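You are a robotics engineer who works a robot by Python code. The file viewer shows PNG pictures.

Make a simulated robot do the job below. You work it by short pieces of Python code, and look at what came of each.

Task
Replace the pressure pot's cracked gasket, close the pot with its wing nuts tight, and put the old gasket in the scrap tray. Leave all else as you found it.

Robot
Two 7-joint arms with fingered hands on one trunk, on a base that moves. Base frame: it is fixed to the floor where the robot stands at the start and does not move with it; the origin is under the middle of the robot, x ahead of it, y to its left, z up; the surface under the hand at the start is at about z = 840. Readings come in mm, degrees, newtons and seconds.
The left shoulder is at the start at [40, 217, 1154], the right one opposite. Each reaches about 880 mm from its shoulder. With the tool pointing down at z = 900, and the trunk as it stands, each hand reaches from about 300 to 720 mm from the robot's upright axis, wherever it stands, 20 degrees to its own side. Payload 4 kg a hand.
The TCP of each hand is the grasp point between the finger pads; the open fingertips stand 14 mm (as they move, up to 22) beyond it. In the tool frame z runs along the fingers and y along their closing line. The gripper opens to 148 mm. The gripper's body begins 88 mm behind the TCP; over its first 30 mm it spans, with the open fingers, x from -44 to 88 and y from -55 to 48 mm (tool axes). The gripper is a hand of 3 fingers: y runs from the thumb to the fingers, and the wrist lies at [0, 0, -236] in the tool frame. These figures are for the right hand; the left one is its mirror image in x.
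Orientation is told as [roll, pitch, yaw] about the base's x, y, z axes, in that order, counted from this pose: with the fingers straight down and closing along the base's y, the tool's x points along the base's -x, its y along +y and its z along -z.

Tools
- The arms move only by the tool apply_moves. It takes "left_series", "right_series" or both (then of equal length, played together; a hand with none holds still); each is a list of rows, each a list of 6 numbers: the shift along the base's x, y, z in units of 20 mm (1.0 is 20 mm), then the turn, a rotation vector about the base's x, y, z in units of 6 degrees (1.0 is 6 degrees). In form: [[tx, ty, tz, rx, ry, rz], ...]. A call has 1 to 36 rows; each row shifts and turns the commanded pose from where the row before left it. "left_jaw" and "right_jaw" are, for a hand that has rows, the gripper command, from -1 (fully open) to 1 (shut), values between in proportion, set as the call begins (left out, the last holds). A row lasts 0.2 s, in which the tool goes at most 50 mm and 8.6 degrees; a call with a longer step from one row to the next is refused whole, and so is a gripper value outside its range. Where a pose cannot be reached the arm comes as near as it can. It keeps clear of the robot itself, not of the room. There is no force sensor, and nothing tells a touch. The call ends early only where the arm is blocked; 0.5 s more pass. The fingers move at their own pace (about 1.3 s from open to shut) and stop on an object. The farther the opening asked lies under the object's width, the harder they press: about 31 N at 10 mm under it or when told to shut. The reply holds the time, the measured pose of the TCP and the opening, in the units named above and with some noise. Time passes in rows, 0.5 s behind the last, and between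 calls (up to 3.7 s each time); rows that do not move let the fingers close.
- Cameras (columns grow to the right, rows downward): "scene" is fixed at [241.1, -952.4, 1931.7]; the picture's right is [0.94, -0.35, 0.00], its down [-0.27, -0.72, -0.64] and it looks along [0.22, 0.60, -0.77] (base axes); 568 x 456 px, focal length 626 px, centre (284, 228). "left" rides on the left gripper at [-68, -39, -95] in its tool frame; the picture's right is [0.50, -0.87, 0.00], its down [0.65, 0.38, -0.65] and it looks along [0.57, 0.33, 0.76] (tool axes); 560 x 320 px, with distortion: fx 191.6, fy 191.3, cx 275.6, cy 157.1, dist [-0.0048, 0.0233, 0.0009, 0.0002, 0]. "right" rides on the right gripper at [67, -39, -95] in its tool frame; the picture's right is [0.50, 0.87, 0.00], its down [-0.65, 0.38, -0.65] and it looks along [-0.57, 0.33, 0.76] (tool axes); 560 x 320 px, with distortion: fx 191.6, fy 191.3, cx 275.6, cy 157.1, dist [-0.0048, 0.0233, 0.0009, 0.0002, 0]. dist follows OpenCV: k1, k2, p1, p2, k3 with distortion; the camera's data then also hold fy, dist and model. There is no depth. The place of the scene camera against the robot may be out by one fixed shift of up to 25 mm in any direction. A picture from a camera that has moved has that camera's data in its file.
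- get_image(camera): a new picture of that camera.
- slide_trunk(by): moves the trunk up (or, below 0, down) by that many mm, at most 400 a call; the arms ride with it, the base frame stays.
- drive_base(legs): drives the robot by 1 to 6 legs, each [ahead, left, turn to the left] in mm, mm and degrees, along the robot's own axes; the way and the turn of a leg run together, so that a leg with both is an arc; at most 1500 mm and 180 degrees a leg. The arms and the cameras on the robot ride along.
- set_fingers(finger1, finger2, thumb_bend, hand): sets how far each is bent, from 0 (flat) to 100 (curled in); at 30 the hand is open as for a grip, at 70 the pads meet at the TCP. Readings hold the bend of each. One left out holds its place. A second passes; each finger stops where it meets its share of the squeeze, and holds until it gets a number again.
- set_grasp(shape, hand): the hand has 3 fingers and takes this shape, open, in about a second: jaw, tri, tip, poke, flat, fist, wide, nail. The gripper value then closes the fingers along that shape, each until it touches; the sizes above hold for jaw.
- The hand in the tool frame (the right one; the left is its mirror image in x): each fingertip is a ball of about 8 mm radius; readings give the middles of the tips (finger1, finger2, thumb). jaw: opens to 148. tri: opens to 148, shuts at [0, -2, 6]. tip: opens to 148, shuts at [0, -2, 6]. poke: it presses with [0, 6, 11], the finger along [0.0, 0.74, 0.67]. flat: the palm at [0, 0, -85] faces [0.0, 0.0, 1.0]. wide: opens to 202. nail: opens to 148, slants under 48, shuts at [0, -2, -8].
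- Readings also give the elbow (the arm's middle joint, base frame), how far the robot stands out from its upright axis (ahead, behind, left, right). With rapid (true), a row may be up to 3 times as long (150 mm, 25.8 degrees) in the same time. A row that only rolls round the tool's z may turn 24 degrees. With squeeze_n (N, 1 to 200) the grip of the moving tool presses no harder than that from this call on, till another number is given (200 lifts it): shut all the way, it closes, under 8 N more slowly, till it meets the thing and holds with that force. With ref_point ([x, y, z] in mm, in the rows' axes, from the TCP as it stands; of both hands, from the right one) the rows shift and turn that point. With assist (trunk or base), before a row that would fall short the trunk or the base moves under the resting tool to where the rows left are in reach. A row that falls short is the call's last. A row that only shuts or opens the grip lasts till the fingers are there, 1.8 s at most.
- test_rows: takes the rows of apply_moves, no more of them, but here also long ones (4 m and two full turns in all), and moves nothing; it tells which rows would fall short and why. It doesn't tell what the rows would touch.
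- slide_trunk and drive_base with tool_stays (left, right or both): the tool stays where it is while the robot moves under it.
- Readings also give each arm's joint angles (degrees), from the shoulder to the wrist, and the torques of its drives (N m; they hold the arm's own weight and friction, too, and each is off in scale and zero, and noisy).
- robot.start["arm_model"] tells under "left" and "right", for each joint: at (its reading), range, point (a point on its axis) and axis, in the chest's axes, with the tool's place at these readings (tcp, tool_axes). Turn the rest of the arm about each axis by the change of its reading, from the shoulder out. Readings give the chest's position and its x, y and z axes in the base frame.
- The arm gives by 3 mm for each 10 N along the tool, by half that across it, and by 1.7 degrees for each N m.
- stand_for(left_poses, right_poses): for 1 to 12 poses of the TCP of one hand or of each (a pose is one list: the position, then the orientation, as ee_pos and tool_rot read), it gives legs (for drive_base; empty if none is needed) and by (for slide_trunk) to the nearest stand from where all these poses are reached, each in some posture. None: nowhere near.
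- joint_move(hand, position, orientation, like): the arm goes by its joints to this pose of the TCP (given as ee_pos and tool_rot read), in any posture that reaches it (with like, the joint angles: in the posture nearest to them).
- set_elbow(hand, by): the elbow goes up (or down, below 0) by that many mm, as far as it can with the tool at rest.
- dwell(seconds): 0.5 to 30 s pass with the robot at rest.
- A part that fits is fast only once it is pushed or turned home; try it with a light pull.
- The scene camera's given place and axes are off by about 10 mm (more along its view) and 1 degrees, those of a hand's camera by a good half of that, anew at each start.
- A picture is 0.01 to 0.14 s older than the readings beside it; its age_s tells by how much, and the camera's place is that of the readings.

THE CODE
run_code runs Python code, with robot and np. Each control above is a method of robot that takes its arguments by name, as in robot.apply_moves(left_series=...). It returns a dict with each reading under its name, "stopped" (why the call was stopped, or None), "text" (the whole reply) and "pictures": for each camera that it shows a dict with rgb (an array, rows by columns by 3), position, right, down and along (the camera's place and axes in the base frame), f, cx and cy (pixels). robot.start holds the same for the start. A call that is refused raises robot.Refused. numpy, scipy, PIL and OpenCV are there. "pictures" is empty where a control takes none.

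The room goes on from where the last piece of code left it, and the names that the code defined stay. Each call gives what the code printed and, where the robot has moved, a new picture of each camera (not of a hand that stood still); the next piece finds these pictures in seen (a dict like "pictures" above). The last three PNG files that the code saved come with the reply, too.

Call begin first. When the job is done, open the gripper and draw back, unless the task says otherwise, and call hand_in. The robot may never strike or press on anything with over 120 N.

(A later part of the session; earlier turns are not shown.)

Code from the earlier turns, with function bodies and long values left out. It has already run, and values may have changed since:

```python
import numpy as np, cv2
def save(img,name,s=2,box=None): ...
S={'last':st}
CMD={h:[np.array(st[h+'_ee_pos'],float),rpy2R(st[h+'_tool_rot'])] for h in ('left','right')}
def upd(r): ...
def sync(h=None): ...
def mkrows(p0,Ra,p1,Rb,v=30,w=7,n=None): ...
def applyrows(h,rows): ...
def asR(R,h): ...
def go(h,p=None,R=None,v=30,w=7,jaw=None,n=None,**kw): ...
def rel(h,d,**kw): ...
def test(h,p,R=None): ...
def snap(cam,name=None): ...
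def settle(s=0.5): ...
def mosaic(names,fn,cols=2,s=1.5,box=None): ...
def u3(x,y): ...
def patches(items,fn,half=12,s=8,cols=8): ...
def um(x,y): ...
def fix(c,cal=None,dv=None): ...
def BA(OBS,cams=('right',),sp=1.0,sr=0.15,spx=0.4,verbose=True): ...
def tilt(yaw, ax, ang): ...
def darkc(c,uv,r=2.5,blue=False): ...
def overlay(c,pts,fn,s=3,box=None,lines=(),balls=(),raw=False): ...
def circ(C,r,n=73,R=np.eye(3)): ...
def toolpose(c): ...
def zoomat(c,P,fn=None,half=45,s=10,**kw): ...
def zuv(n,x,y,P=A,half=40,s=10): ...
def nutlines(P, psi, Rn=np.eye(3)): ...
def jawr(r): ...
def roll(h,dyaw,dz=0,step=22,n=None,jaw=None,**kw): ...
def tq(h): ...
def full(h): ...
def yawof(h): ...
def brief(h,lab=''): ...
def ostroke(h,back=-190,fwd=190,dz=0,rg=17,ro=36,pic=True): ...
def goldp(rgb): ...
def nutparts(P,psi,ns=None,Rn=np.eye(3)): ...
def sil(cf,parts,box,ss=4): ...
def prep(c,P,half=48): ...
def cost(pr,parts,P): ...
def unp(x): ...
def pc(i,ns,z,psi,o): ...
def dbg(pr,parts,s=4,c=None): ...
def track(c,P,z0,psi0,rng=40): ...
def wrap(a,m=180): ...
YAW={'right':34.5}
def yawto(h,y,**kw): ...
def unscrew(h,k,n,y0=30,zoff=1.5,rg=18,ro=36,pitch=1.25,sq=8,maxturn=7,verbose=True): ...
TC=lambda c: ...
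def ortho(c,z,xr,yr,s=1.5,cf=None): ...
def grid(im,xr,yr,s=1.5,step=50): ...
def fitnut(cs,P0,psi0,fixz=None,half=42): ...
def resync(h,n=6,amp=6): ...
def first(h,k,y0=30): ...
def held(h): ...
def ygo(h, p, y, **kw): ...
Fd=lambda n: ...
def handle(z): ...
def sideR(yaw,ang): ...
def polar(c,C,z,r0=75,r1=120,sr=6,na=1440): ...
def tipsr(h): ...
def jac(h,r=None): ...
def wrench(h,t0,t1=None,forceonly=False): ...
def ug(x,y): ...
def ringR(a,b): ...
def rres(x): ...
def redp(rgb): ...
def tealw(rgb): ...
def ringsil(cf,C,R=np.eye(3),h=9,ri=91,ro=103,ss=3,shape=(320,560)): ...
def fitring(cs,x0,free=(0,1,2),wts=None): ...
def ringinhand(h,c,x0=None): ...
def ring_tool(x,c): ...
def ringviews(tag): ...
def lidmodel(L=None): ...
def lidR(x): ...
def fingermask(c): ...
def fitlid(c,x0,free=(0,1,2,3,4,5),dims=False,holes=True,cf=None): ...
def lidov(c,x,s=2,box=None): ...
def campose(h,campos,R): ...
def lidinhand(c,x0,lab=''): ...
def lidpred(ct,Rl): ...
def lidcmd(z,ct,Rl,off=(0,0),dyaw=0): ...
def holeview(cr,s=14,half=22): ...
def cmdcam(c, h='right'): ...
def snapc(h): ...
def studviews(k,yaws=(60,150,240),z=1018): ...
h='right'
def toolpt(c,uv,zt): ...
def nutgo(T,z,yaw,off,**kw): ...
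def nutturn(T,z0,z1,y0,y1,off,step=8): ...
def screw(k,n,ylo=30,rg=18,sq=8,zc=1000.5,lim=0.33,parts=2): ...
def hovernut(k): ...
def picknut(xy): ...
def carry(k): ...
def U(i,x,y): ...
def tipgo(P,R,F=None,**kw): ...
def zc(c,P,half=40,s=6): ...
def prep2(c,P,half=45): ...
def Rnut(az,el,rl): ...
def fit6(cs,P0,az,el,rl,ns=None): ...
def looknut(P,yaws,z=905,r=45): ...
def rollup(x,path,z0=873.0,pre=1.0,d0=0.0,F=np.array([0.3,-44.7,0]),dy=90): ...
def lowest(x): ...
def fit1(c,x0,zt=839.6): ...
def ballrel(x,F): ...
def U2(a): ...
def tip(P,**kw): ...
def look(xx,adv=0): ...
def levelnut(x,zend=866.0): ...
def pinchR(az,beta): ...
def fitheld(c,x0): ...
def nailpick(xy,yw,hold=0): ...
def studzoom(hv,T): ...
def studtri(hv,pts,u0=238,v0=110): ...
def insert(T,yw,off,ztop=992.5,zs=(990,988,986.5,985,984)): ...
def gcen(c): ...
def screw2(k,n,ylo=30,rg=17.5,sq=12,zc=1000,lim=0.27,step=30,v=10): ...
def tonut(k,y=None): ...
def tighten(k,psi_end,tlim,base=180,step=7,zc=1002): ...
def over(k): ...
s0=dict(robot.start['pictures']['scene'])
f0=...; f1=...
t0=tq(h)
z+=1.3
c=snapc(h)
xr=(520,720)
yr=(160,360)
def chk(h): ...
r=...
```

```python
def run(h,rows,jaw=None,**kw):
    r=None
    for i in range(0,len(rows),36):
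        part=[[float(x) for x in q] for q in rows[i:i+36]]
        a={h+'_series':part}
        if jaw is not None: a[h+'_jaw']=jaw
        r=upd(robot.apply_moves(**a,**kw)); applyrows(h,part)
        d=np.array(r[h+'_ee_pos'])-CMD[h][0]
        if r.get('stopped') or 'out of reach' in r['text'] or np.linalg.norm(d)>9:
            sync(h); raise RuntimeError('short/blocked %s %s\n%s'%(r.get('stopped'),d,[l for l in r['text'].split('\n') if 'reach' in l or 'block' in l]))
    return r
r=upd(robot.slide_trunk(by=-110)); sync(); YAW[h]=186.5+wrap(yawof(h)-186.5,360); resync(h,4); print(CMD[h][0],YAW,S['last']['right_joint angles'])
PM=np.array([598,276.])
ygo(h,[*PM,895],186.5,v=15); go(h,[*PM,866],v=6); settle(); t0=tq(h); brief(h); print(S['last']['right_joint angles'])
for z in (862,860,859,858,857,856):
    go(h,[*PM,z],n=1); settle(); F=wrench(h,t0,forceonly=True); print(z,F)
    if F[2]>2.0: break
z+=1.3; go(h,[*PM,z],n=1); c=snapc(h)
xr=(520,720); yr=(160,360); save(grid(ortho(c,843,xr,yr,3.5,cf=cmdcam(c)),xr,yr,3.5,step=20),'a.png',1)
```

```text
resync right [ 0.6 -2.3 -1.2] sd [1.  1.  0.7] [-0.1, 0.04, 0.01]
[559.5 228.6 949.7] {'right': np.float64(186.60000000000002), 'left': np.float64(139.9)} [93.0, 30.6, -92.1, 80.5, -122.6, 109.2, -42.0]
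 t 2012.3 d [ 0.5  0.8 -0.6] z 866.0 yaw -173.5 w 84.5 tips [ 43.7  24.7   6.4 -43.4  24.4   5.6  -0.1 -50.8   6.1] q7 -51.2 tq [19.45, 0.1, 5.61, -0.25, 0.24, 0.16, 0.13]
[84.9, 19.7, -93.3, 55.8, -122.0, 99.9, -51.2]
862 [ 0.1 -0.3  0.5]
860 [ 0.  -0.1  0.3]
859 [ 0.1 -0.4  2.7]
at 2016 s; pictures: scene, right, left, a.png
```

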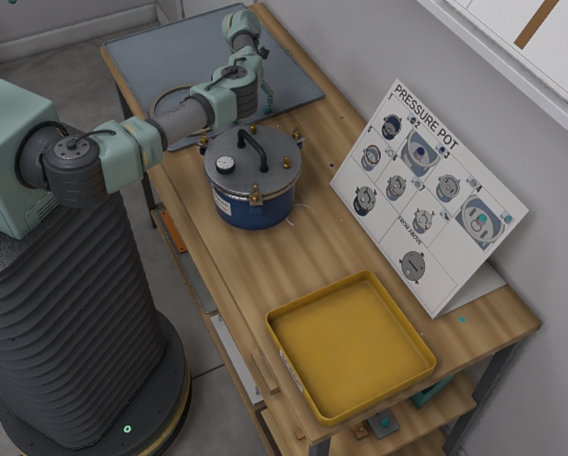

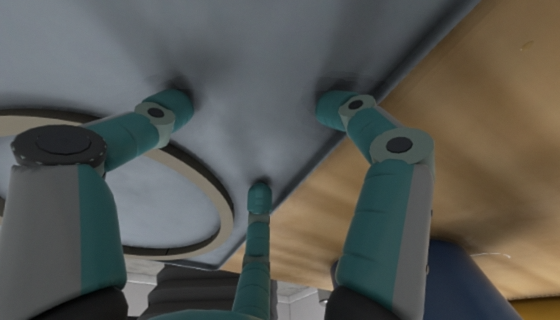

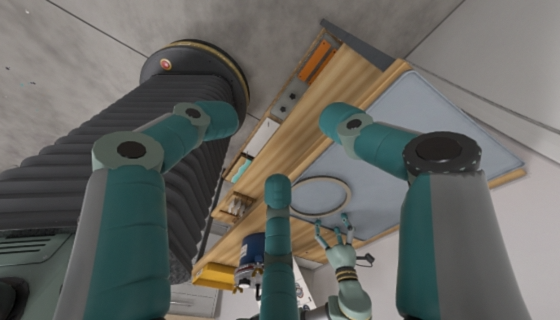

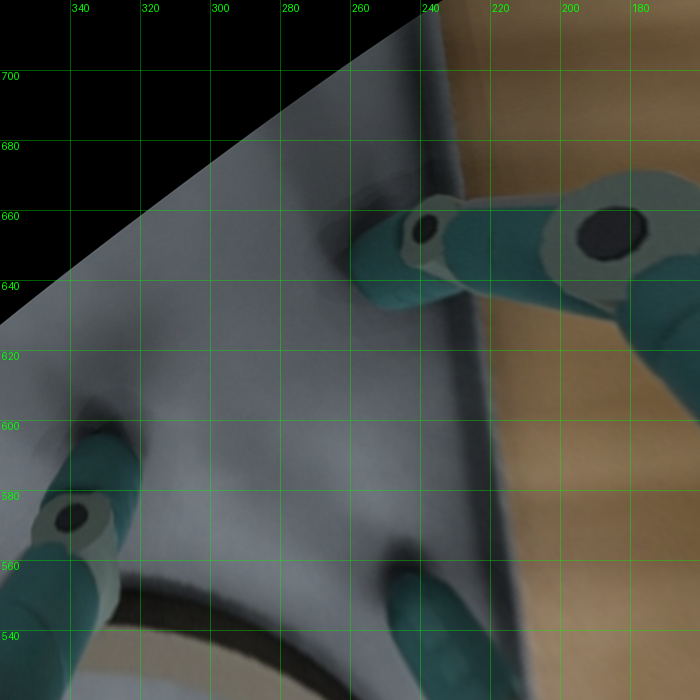

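```python
p=CMD[h][0].copy()
for d in (14,10,10,8):
    p+=d*U2(276.5); go(h,p,v=3); F=wrench(h,t0,forceonly=True); print(p,F)
    if np.linalg.norm(F)>14: break
p+=4*U2(96.5); go(h,p,v=3); go(h,p+[0,0,30],v=8); go(h,[590,215,960],v=15); settle(); c=snapc(h)
xr=(400,760); yr=(100,460); save(grid(ortho(c,843,xr,yr,2,cf=cmdcam(c)),xr,yr,2,step=50),'b.png',1)
sc=snap('scene'); xr=(280,900); yr=(120,820)
a=grid(ortho(s0,845,xr,yr,1.1,cf=f0),xr,yr,1.1); b=grid(ortho(sc,845,xr,yr,1.1,cf=f1),xr,yr,1.1); save(np.hstack([a,b]),'a.png',1)
```

```text
[599.6 262.1 860.3] [0.4 1.4 0.4]
[600.7 252.2 860.3] [-0.4  2.9  0.8]
[601.8 242.2 860.3] [-0.2  3.   2.2]
[602.8 234.3 860.3] [0.  3.2 0.8]
at 2026 s; pictures: scene, right, b.png, a.png
```

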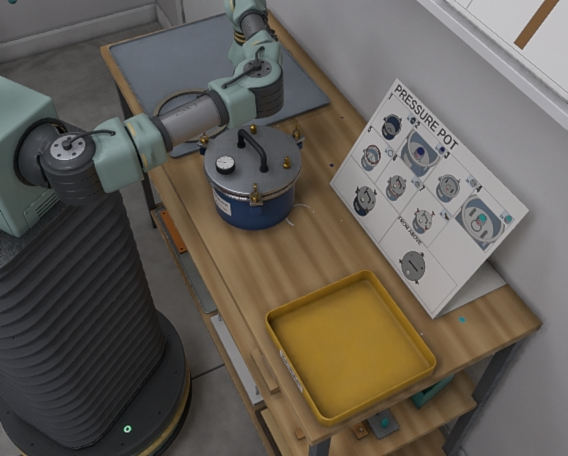

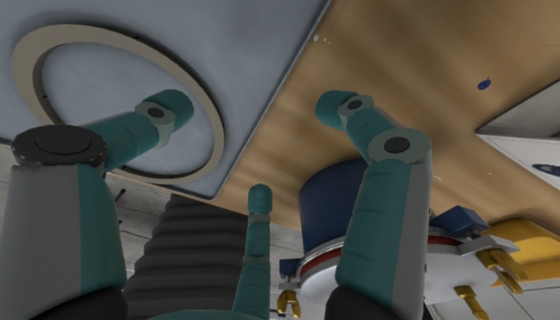

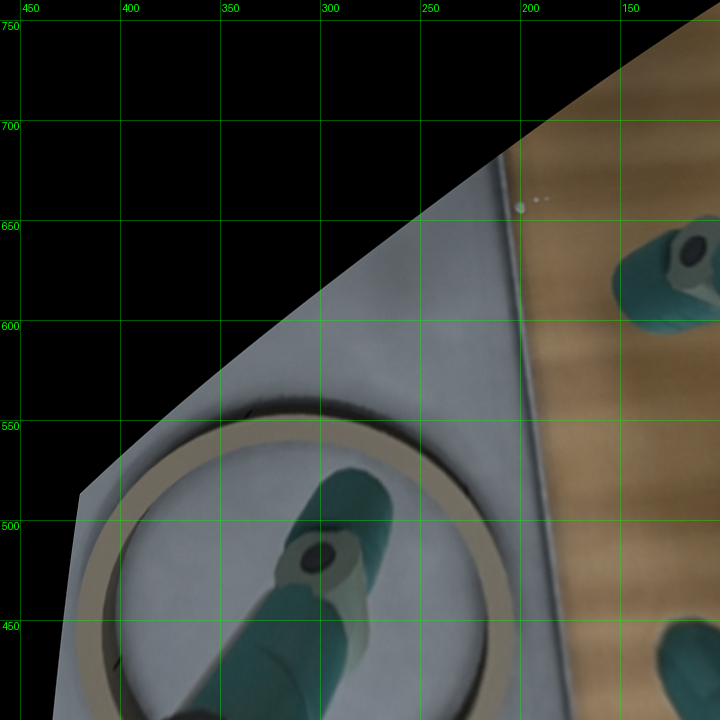

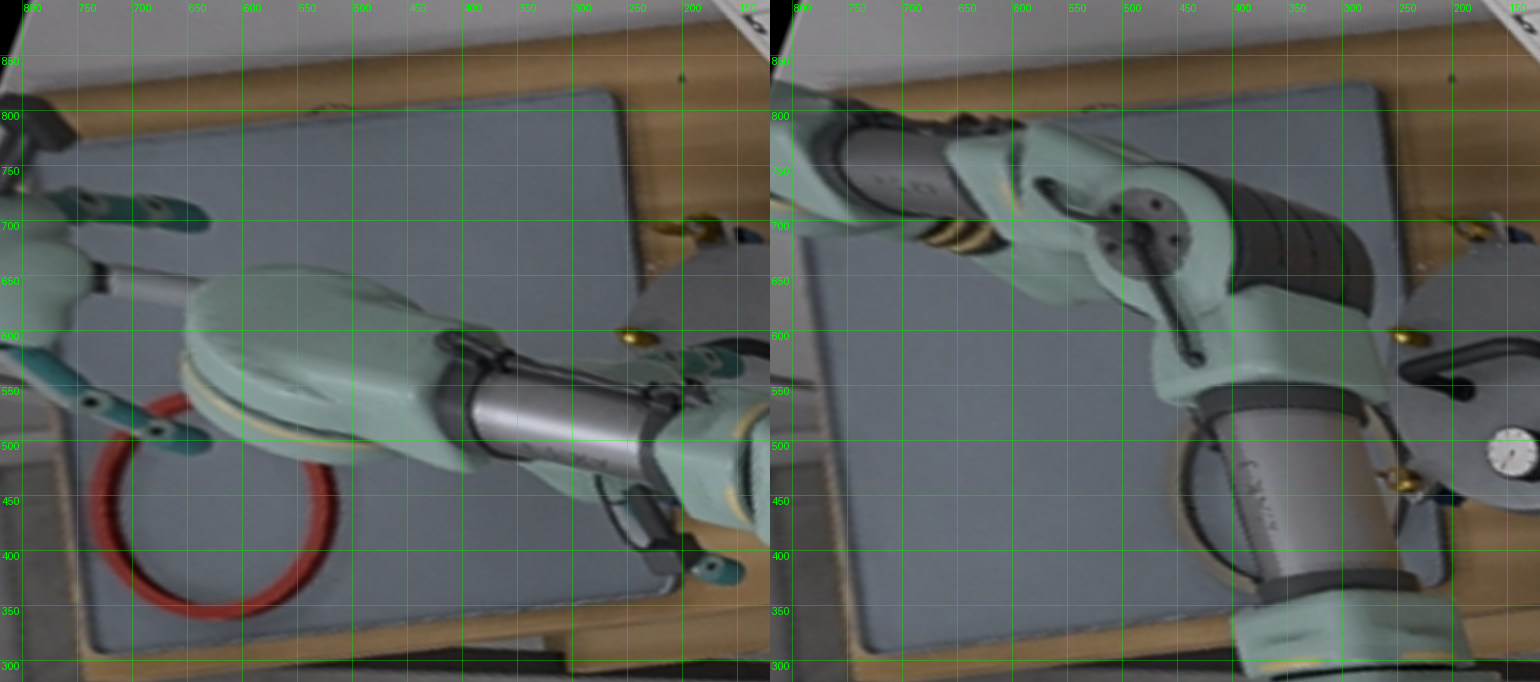

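```python
ygo(h,[520,260,985],130,v=15); settle(); cR=snapc(h); brief(h)
from scipy.optimize import least_squares
def fitgrey(c,z=852.0,xr=(320,600),yr=(170,450),s=2):
    im=ortho(c,z,xr,yr,s,cf=cmdcam(c)); a=cv2.GaussianBlur(im.astype(np.float32),(0,0),1)
    m=(a[...,0]-a[...,2]>6)&(a[...,0]-a[...,2]<32)&(a[...,0]>80)&(a[...,0]-a[...,1]<14)&(a[...,0]-a[...,1]>0)
    ii,jj=np.nonzero(m); X=xr[1]-ii/s; Y=yr[1]-jj/s; k=np.abs(np.hypot(X-455,Y-310)-97)<18; X,Y=X[k],Y[k]
    r=least_squares(lambda p:np.hypot(X-p[0],Y-p[1])-p[2],[455,310,97],loss='soft_l1',f_scale=4).x
    for rr in (91,103): cv2.circle(im,(int((yr[1]-r[1])*s),int((xr[1]-r[0])*s)),int(rr*s),(255,0,0),1)
    return r,len(X),grid(im,xr,yr,s)
RC,n,im=fitgrey(cR); print(RC,n); save(im,'a.png',1.3)
def testpath(h,wps):
    rows=[]; p,R=CMD[h]
    for q,y in wps:
        Rn=asR([0,0,y],h); rows+=mkrows(p,R,np.array(q,float),Rn,140,24); p,R=np.array(q,float),Rn
    r=robot.test_rows(**{h+'_series':[[float(x) for x in q] for q in rows]}); return len(rows),r['text']
print(testpath(h,[((550,275,900),70),((550,275,1075),70),((600,0,1075),85),((625,-260,1075),120),((638,-381,1000),141.5),((638,-381,845),141.5)]))
```

```text
t 2028.6 d [ 0.1  2.7 -1.2] z 985.0 yaw 130.0 w 85.2 tips [ 43.1  24.3   5.5 -43.3  24.5   6.3  -0.1 -50.8   6.1] q7 14.0 tq [18.09, -0.57, 6.7, -0.02, 0.21, 0.12, 0.08]
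[455.6 307.5  99.1] 25337
(13, 'every row is in reach\nright fingertips at the last pose, as now bent (base frame): [[656.0, -426.0, 838.0], [588.0, -371.0, 838.0], [669.0, -340.0, 838.0]]')
at 2029 s; pictures: scene, right, a.png
```

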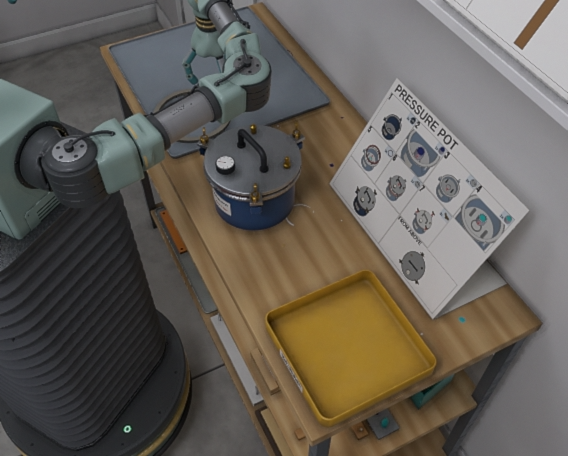

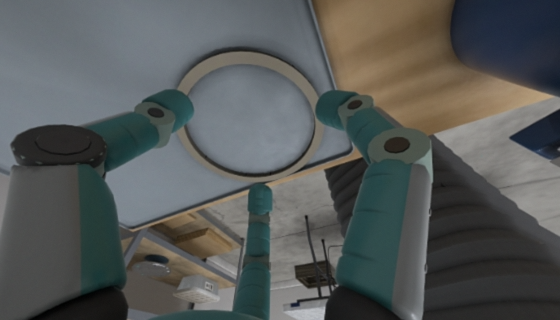

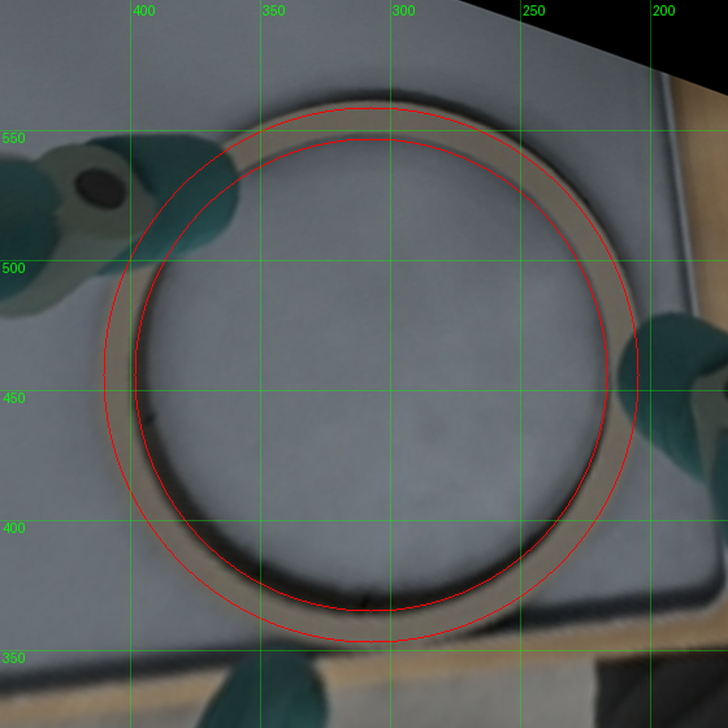

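```python
for q,y in (((550,240,1075),70),((600,0,1075),85),((625,-260,1075),120),((638,-381,1030),141.5)):
    r=ygo(h,q,y,v=30); print(r['right_joint angles'],r['right_elbow'])
settle(); cT=snapc(h); brief(h)
ygo(h,[600,-440,1030],160,v=20); settle(); cT2=snapc(h)
xr=(400,760); yr=(-640,-280)
save(np.hstack([grid(ortho(c,875,xr,yr,2,cf=cmdcam(c)),xr,yr,2) for c in (cT,cT2)]),'a.png',1)
```

```text
[99.6, 25.9, -79.6, 73.7, -136.4, 135.4, 58.5] [513.2, -27.9, 1230.9]
[106.2, 61.9, -86.4, 98.2, -130.5, 135.6, 32.2] [515.0, -256.3, 1230.3]
[128.1, 90.6, -100.6, 93.1, -160.0, 160.9, -58.6] [422.9, -404.3, 1184.1]
[105.9, 99.6, -84.3, 80.3, -152.5, 143.1, -88.3] [378.6, -440.9, 1173.8]
 t 2039.1 d [0.6 0.6 0.4] z 1030.0 yaw 141.5 w 85.2 tips [ 43.1  24.3   5.5 -43.3  24.5   6.3  -0.1 -50.8   6.1] q7 -88.1 tq [2.79, -6.21, 6.48, 0.55, 0.18, 0.19, 0.11]
at 2041 s; pictures: scene, right, a.png
```

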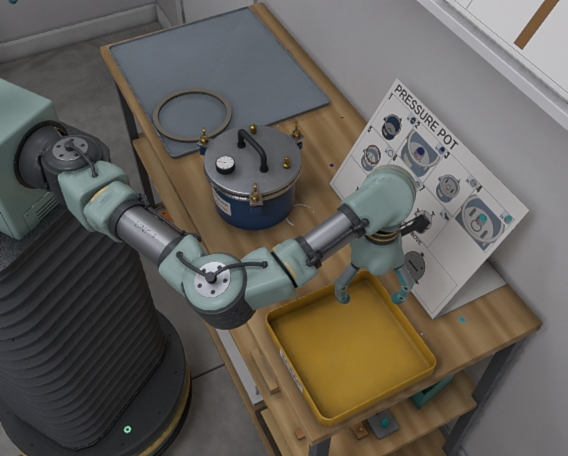

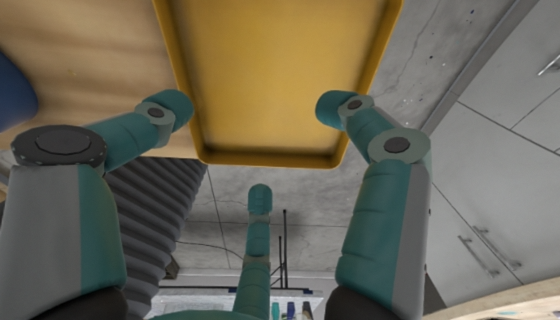

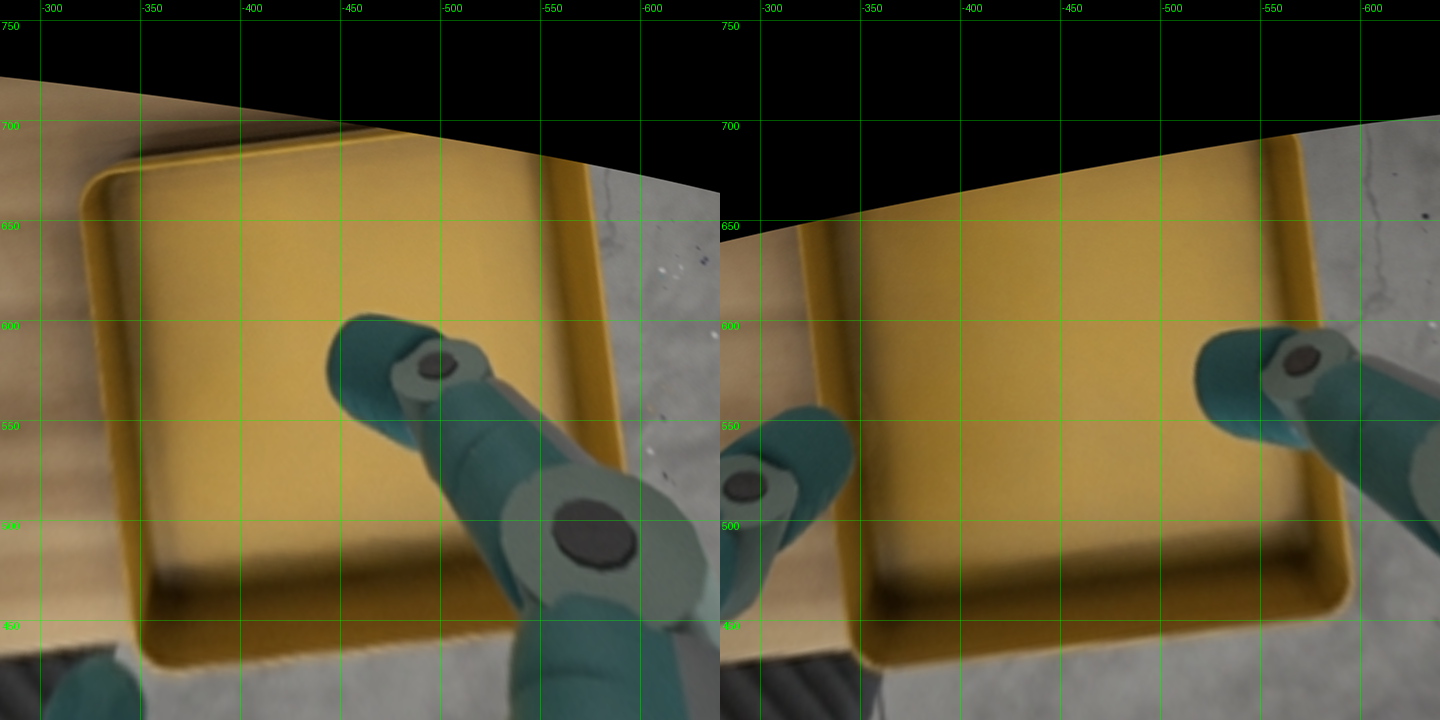

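```python
r=upd(robot.slide_trunk(by=100)); sync(); YAW[h]=160+wrap(yawof(h)-160,360); print(CMD[h][0],YAW)
for q,y in (((625,-260,1080),120),((600,0,1080),85),((550,240,1080),70),((540,277,950),70)):
    r=ygo(h,q,y,v=30); print(r['right_joint angles'],r['right_elbow'])
resync(h,4)
r=upd(robot.set_grasp(shape='nail',hand='right')); go(h,jaw=1-2*46/148,n=1,squeeze_n=20); go(h,n=2); brief(h)
G=np.r_[RC[:2],0]+89*U2(340); go(h,[G[0],G[1],872],[0,0,70],v=12); settle(); c=snapc(h); brief(h)
xr=(480,600); yr=(215,335); im=ortho(c,853,xr,yr,6,cf=cmdcam(c)); p,R=CMD[h]
for t in S['last']['right_fingertips']:
    q=p+R@np.array(t); cv2.circle(im,(int((yr[1]-q[1])*6),int((xr[1]-q[0])*6)),48,(255,0,0),1)
save(grid(im,xr,yr,6,step=20),'a.png',1)
```

```text
[ 601.1 -440.5 1130.7] {'right': np.float64(159.90000000000003), 'left': np.float64(139.9)}
[92.8, 95.7, -83.4, 98.7, -131.8, 123.2, -29.7] [400.6, -426.4, 1272.7]
[87.6, 64.5, -79.3, 103.5, -131.2, 122.4, 41.5] [513.5, -265.7, 1279.3]
[87.9, 28.1, -78.5, 79.5, -137.1, 124.3, 67.3] [518.6, -37.6, 1272.4]
[74.6, 21.1, -78.4, 70.7, -141.1, 110.6, 72.1] [496.5, -2.1, 1192.4]
resync right [-0.9  0.8 -0. ] sd [0.5 0.5 0.7] [-0.22, 0.33, 0.03]
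 t 2061.7 d [0.1 0.4 0.9] z 950.0 yaw 70.0 w 47.2 tips [ 26.   15.   -8.5 -26.9  16.1  -8.7  -0.1 -31.1  -7.8] q7 72.1 tq [18.16, -0.13, 6.19, 1.15, 0.23, 0.18, 0.13]
 t 2064.3 d [-0.3  1.2  0.1] z 872.0 yaw 70.0 w 47.3 tips [ 26.   15.   -8.5 -26.9  16.1  -8.7  -0.1 -31.1  -7.8] q7 72.9 tq [17.82, -0.06, 5.62, 1.68, 0.22, 0.2, 0.13]
at 2064 s; pictures: scene, right, left, a.png
```

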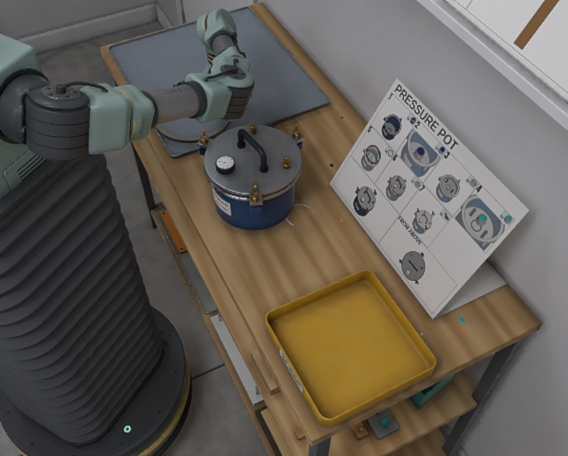

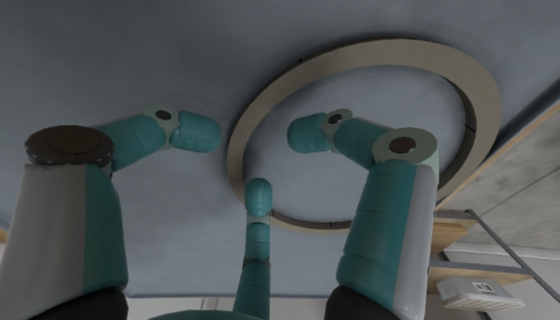

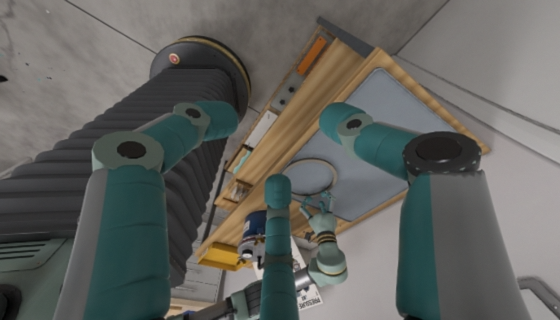

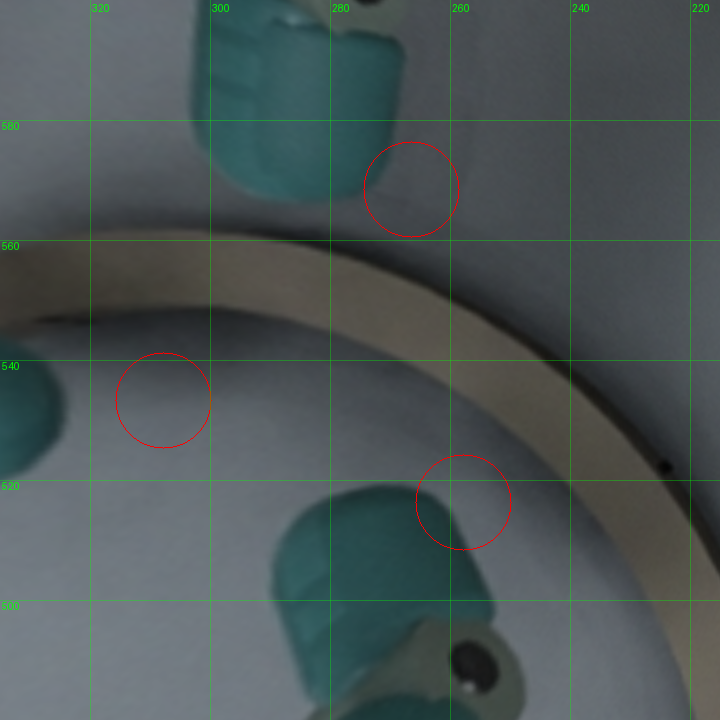

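```python
G=G+1.0*U2(340); xy=G[:2]
r=go(h,[*xy,856],v=5); settle(); t0=tq(h); print(r['right_elbow'])
for z in (850,846,844.5,843.5,842.5,841.5,840.5):
    r=go(h,[*xy,z],v=3); settle(); F=wrench(h,t0,forceonly=True); print(z,F,r['right_elbow'])
    if F[2]>2.2: break
cs=[]
if z<846:
    go(h,[*xy,z+0.4],n=1); cs.append(snapc(h))
    go(h,jaw=1,n=1,squeeze_n=5); go(h,n=2); brief(h,'grip'); cs.append(snapc(h))
    go(h,[*xy,z+12],v=3); go(h,jaw=1,n=2,squeeze_n=12); go(h,[*xy,z+28],v=4); brief(h,'up'); cs.append(snapc(h))
    settle(8); brief(h,'held'); cs.append(snapc(h))
    mosaic([c['rgb'] for c in cs],'a.png',cols=2,s=1.4)
```

```text
[478.1, 5.2, 1141.8]
850 [-0.1  0.1  0.1] [473.8, 4.6, 1137.3]
846 [-0.1  0.   0.4] [474.4, 5.3, 1138.0]
844.5 [-0.1  0.1  0.2] [472.6, 7.7, 1134.2]
843.5 [-0.1  0.3  0.1] [472.6, 7.7, 1134.2]
842.5 [-0.1  0.7  2.5] [470.8, 4.9, 1132.6]
grip t 2074.3 d [-0.3  1.   1. ] z 842.9 yaw 70.0 w 10.0 tips [  6.9   2.7  -8.5  -7.6   3.   -7.7  -0.8 -18.5  -7.9] q7 72.3 tq [17.41, 0.85, 4.85, 1.5, 0.16, 0.37, 0.18]
up t 2077.9 d [-0.4  0.3  0.5] z 870.5 yaw 70.0 w 7.7 tips [  4.9   4.   -8.2  -5.9   4.2  -7.9  -0.8 -18.   -9. ] q7 72.6 tq [18.27, 0.29, 5.8, 1.85, 0.29, 0.21, 0.16]
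held t 2085.9 d [-0.5  0.3  0.1] z 870.5 yaw 70.0 w 7.7 tips [  4.9   4.   -8.2  -5.9   4.2  -7.9  -0.8 -18.   -9. ] q7 72.6 tq [18.28, -0.14, 5.94, 1.66, 0.29, 0.19, 0.12]
at 2086 s; pictures: scene, right, a.png
```

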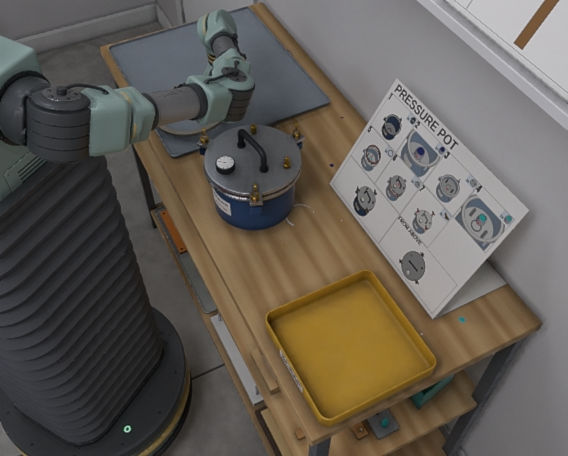

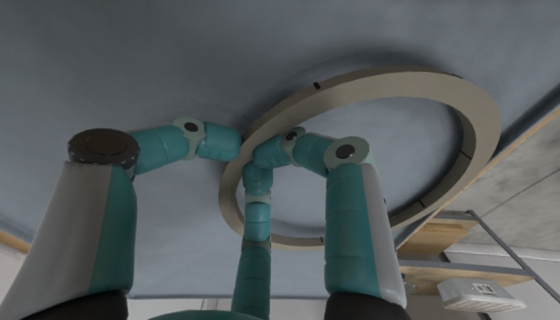

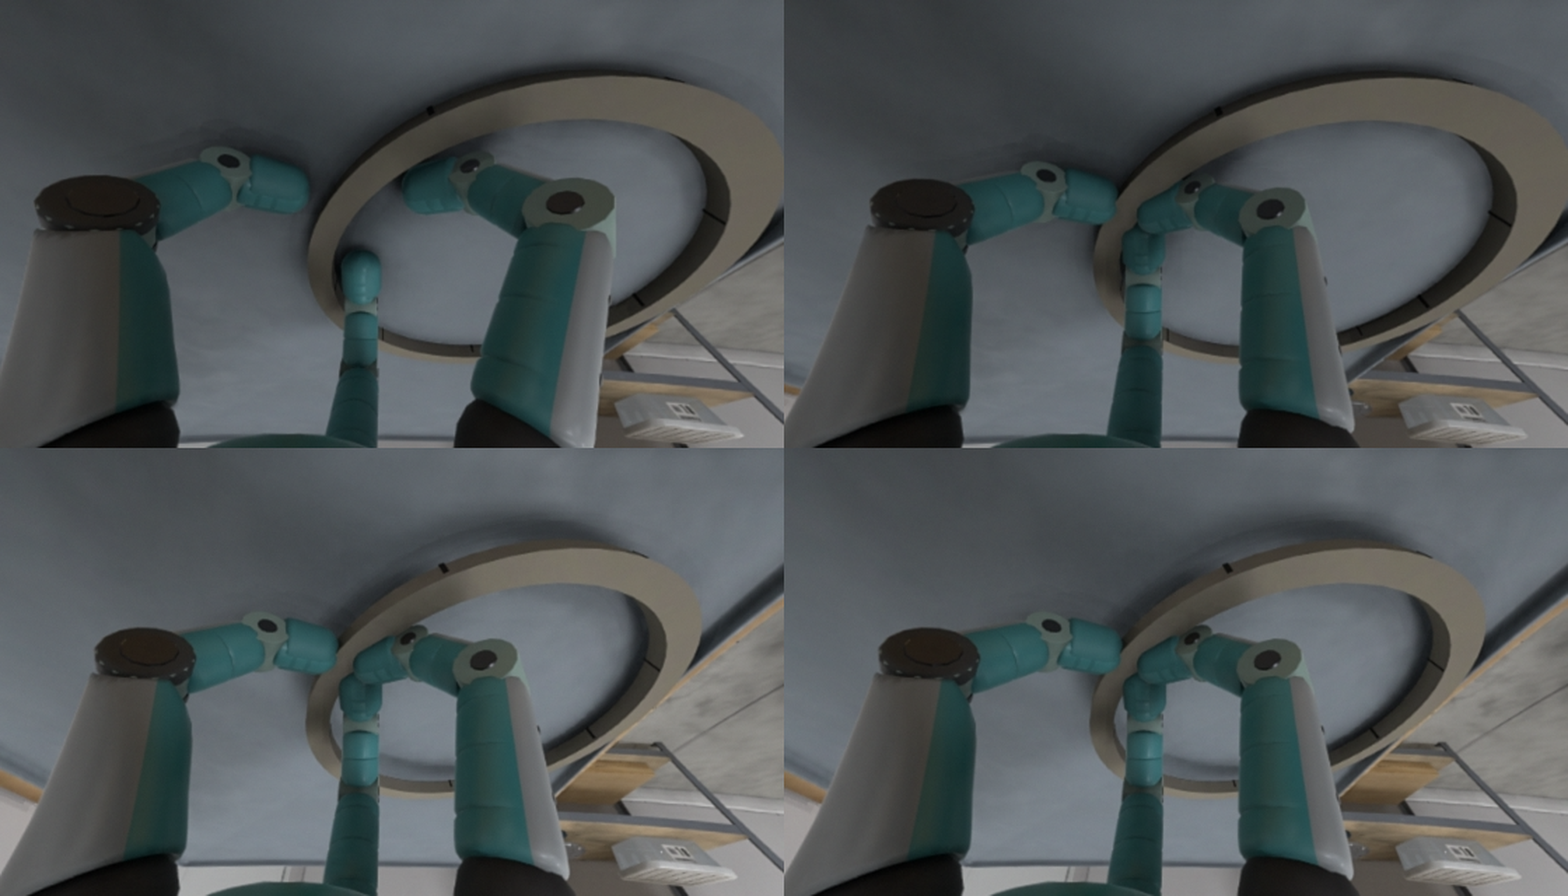

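```python
go(h,[*xy,z+1.5],v=4); go(h,jaw=1-2*26/148,n=1); go(h,jaw=1-2*46/148,n=1); go(h,n=1); go(h,[*xy,900],v=8)
ygo(h,[520,260,985],130,v=15); settle(); cR=snapc(h); RC,n,im=fitgrey(cR,z=853.5); print(RC,n); save(im,'b.png',1.0)
G=np.r_[RC[:2],0]+102.5*U2(340)
ygo(h,[G[0],G[1],950],250,v=15); go(h,[G[0],G[1],872],v=12); settle(); c=snapc(h); brief(h)
xr=(490,610); yr=(215,335); im=ortho(c,853,xr,yr,6,cf=cmdcam(c)); p,R=CMD[h]
for t in S['last']['right_fingertips']:
    q=p+R@np.array(t); cv2.circle(im,(int((yr[1]-q[1])*6),int((xr[1]-q[0])*6)),48,(255,0,0),1)
save(grid(im,xr,yr,6,step=20),'a.png',1)
print(testpath(h,[((550,260,1085),250),((560,100,1085),200),((550,-100,1085),140),((520,-300,1085),80),((495,-404,1060),51.8),((495,-404,845),51.8)]))
```

```text
[458.5 315.4  98.1] 21363
 t 2102.0 d [-0.8 -0.7  0.8] z 872.0 yaw -110.0 w 47.3 tips [ 26.8  14.9  -7.8 -26.6  16.4  -8.8  -0.4 -31.1  -7.8] q7 -100.6 tq [18.43, 0.12, 5.69, -0.55, 0.27, 0.16, 0.12]
(15, 'every row is in reach\nright fingertips at the last pose, as now bent (base frame): [[466.0, -417.0, 854.0], [499.0, -374.0, 854.0], [519.0, -424.0, 855.0]]')
at 2102 s; pictures: scene, right, b.png, a.png
```

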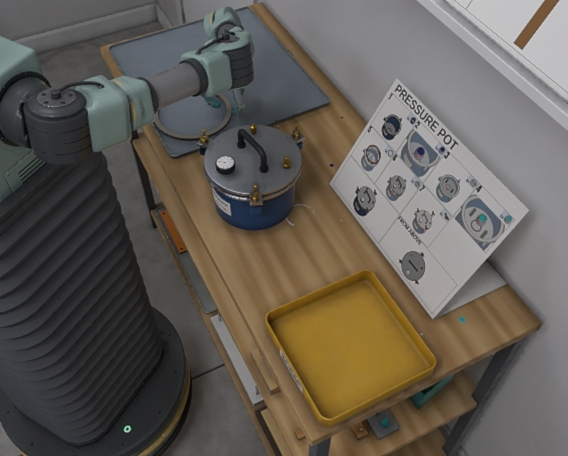

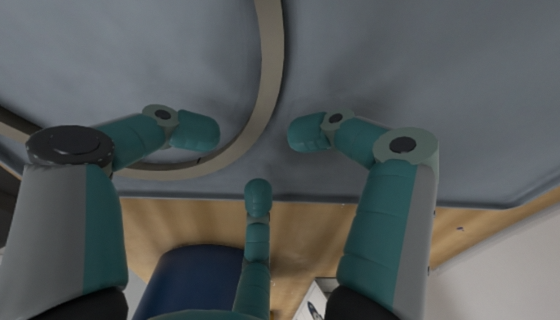

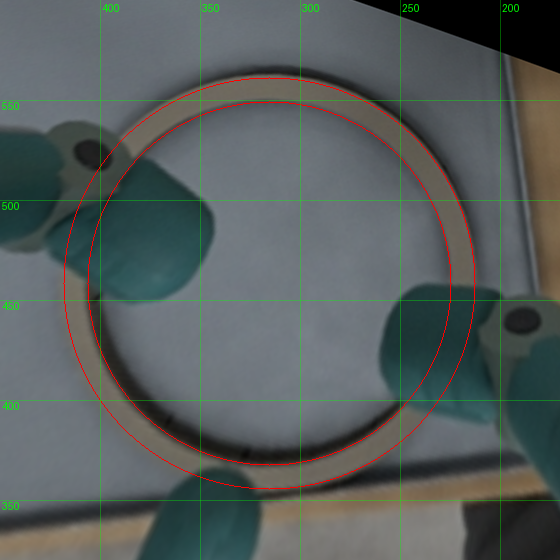

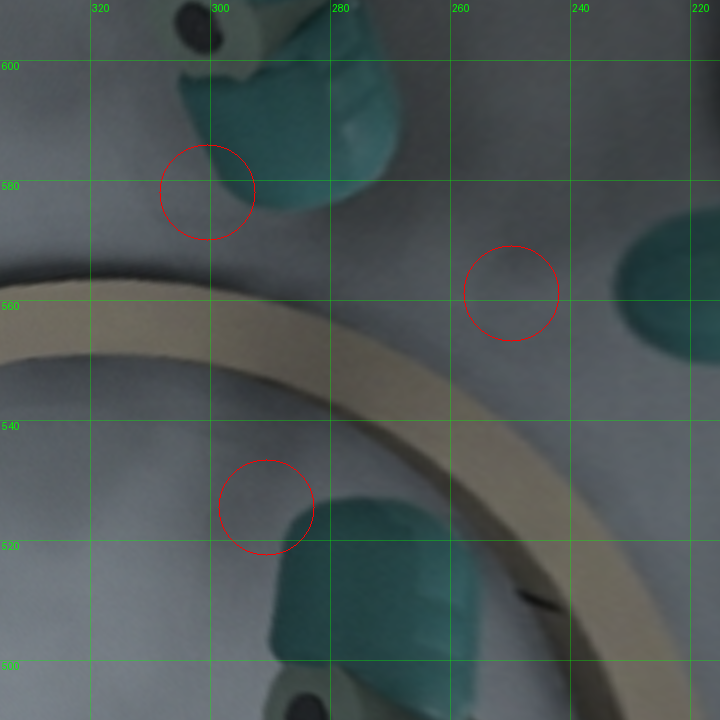

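```python
xy=G[:2]
r=go(h,[*xy,856],v=5); settle(); t0=tq(h)
for z in (850,846,844.5,843.5,842.5,841.5,840.5):
    r=go(h,[*xy,z],v=3); settle(); F=wrench(h,t0,forceonly=True); print(z,F,r['right_elbow'])
    if F[2]>2.2: break
cs=[]
if z<846:
    go(h,[*xy,z+0.3],n=1); cs.append(snapc(h))
    go(h,jaw=1,n=1,squeeze_n=5); go(h,n=2); brief(h,'grip'); cs.append(snapc(h))
    go(h,[*xy,z+12],v=3); go(h,jaw=1,n=2,squeeze_n=12); go(h,[*xy,z+32],v=4); brief(h,'up'); cs.append(snapc(h))
    settle(8); brief(h,'held'); cs.append(snapc(h))
    mosaic([c['rgb'] for c in cs],'a.png',cols=2,s=1.4)
    sc=snap('scene'); save(sc['rgb'][60:180,130:290],'b.png',5)
```

```text
850 [-0.   0.1  0.1] [488.4, 20.8, 1191.2]
846 [-0.1  0.1 -0.1] [483.6, 24.9, 1188.5]
844.5 [ 0. -0. -0.] [483.6, 24.9, 1188.5]
843.5 [ 0.1 -0.1  0.3] [484.8, 24.2, 1187.7]
842.5 [0.  0.3 0.6] [484.8, 24.2, 1187.7]
841.5 [0.  0.3 1.2] [484.8, 24.2, 1187.7]
840.5 [-0.1  0.1  2.9] [484.8, 24.2, 1187.7]
grip t 2114.3 d [-0.3 -0.6  3.6] z 840.8 yaw -110.0 w 12.8 tips [ 12.3   7.2  -9.2  -6.4   5.1  -7.6   0.7 -17.7  -8. ] q7 -101.6 tq [17.18, -0.89, 5.08, -0.84, 0.24, -0.11, 0.12]
up t 2118.1 d [-0.2 -0.2  1. ] z 872.5 yaw -110.0 w 9.4 tips [  8.1   5.5 -10.7  -5.1   5.8  -8.1   0.2 -16.1  -7.9] q7 -100.2 tq [19.3, 0.15, 5.84, -0.23, 0.39, 0.26, 0.12]
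held t 2126.1 d [-0.  -0.1  1.2] z 872.5 yaw -110.0 w 8.8 tips [  8.7   6.  -10.   -4.7   4.9  -8.2  -0.1 -17.4  -8.1] q7 -100.2 tq [18.96, -0.31, 5.92, -0.47, 0.32, 0.17, 0.13]
at 2126 s; pictures: scene, right, a.png, b.png
```

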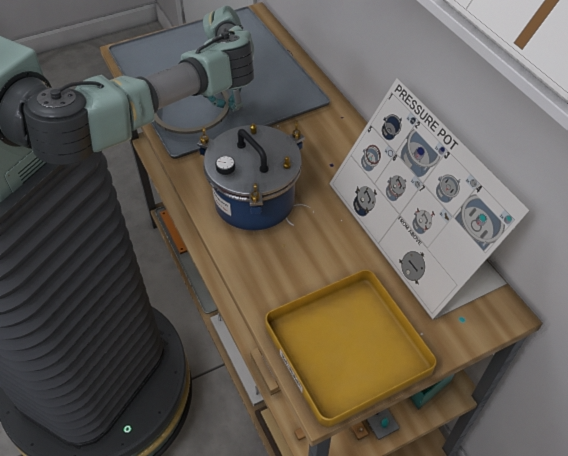

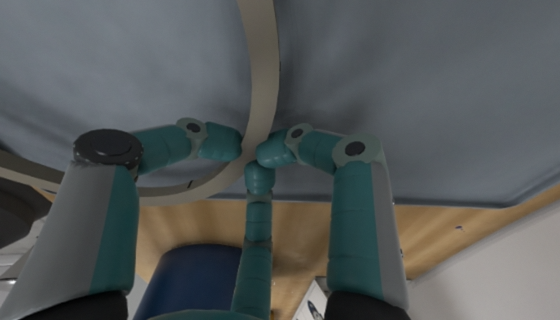

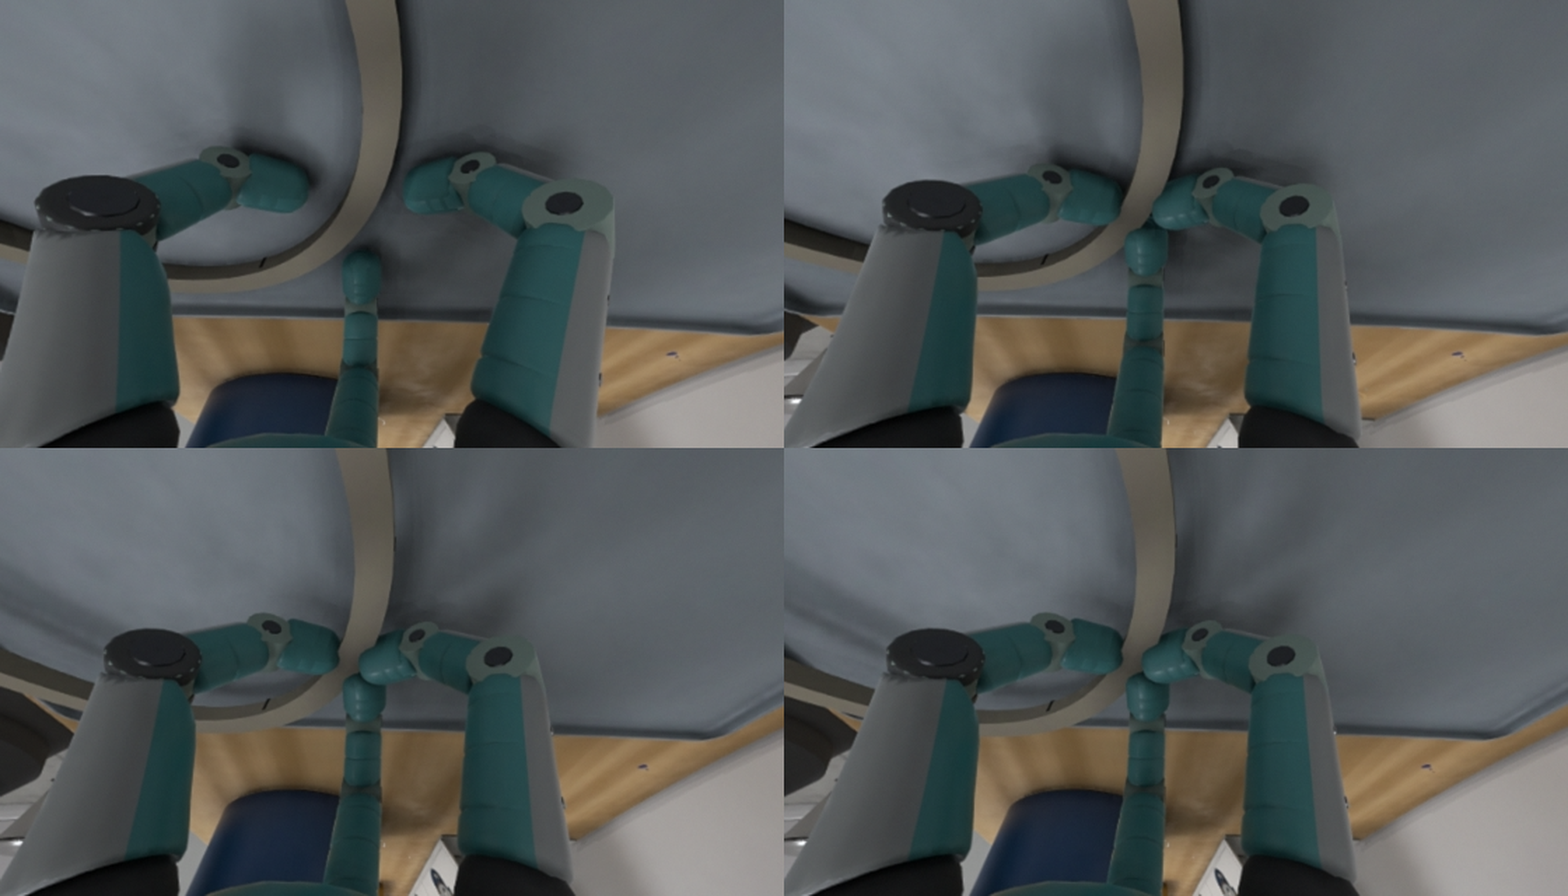

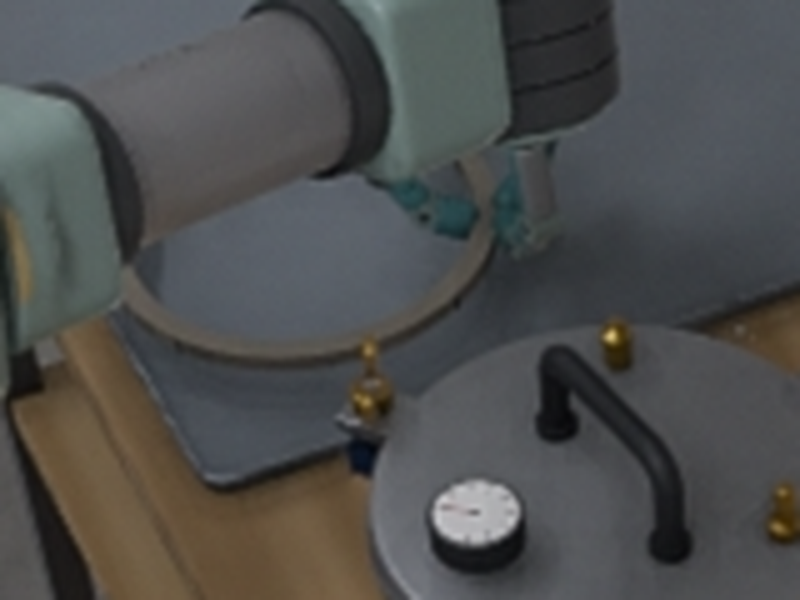

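```python
cs=[snapc(h)]
go(h,[*xy,888],v=4)
for y in (184,118,52):
    yawto(h,y,step=6); brief(h); cs.append(snapc(h))
settle(2); cs.append(snapc(h))
mosaic([c['rgb'] for c in (cs[0],cs[1],cs[3],cs[4])],'a.png',cols=2,s=1.4)
sc=snap('scene'); save(sc['rgb'][50:190,160:340],'b.png',5)
```

```text
t 2130.2 d [ 0.8 -0.4  2.2] z 888.0 yaw -176.0 w 8.7 tips [  8.7   6.  -10.   -4.7   4.9  -8.2  -0.1 -17.4  -8.1] q7 -36.7 tq [18.68, -0.14, 6.24, 0.23, 0.16, 0.17, 0.16]
 t 2133.1 d [-0.  -1.7  1.5] z 888.0 yaw 118.0 w 8.7 tips [  8.7   6.  -10.   -4.3   5.2  -7.7  -0.1 -17.4  -8.1] q7 26.6 tq [19.18, -0.53, 5.71, 0.53, 0.22, 0.17, 0.09]
 t 2135.8 d [-0.5  0.6  2.9] z 888.0 yaw 52.0 w 8.7 tips [  8.7   6.  -10.   -4.3   5.2  -7.7  -0.1 -17.4  -8.1] q7 88.0 tq [18.27, 0.42, 6.09, 1.31, 0.12, 0.21, 0.16]
at 2138 s; pictures: scene, right, a.png, b.png
```

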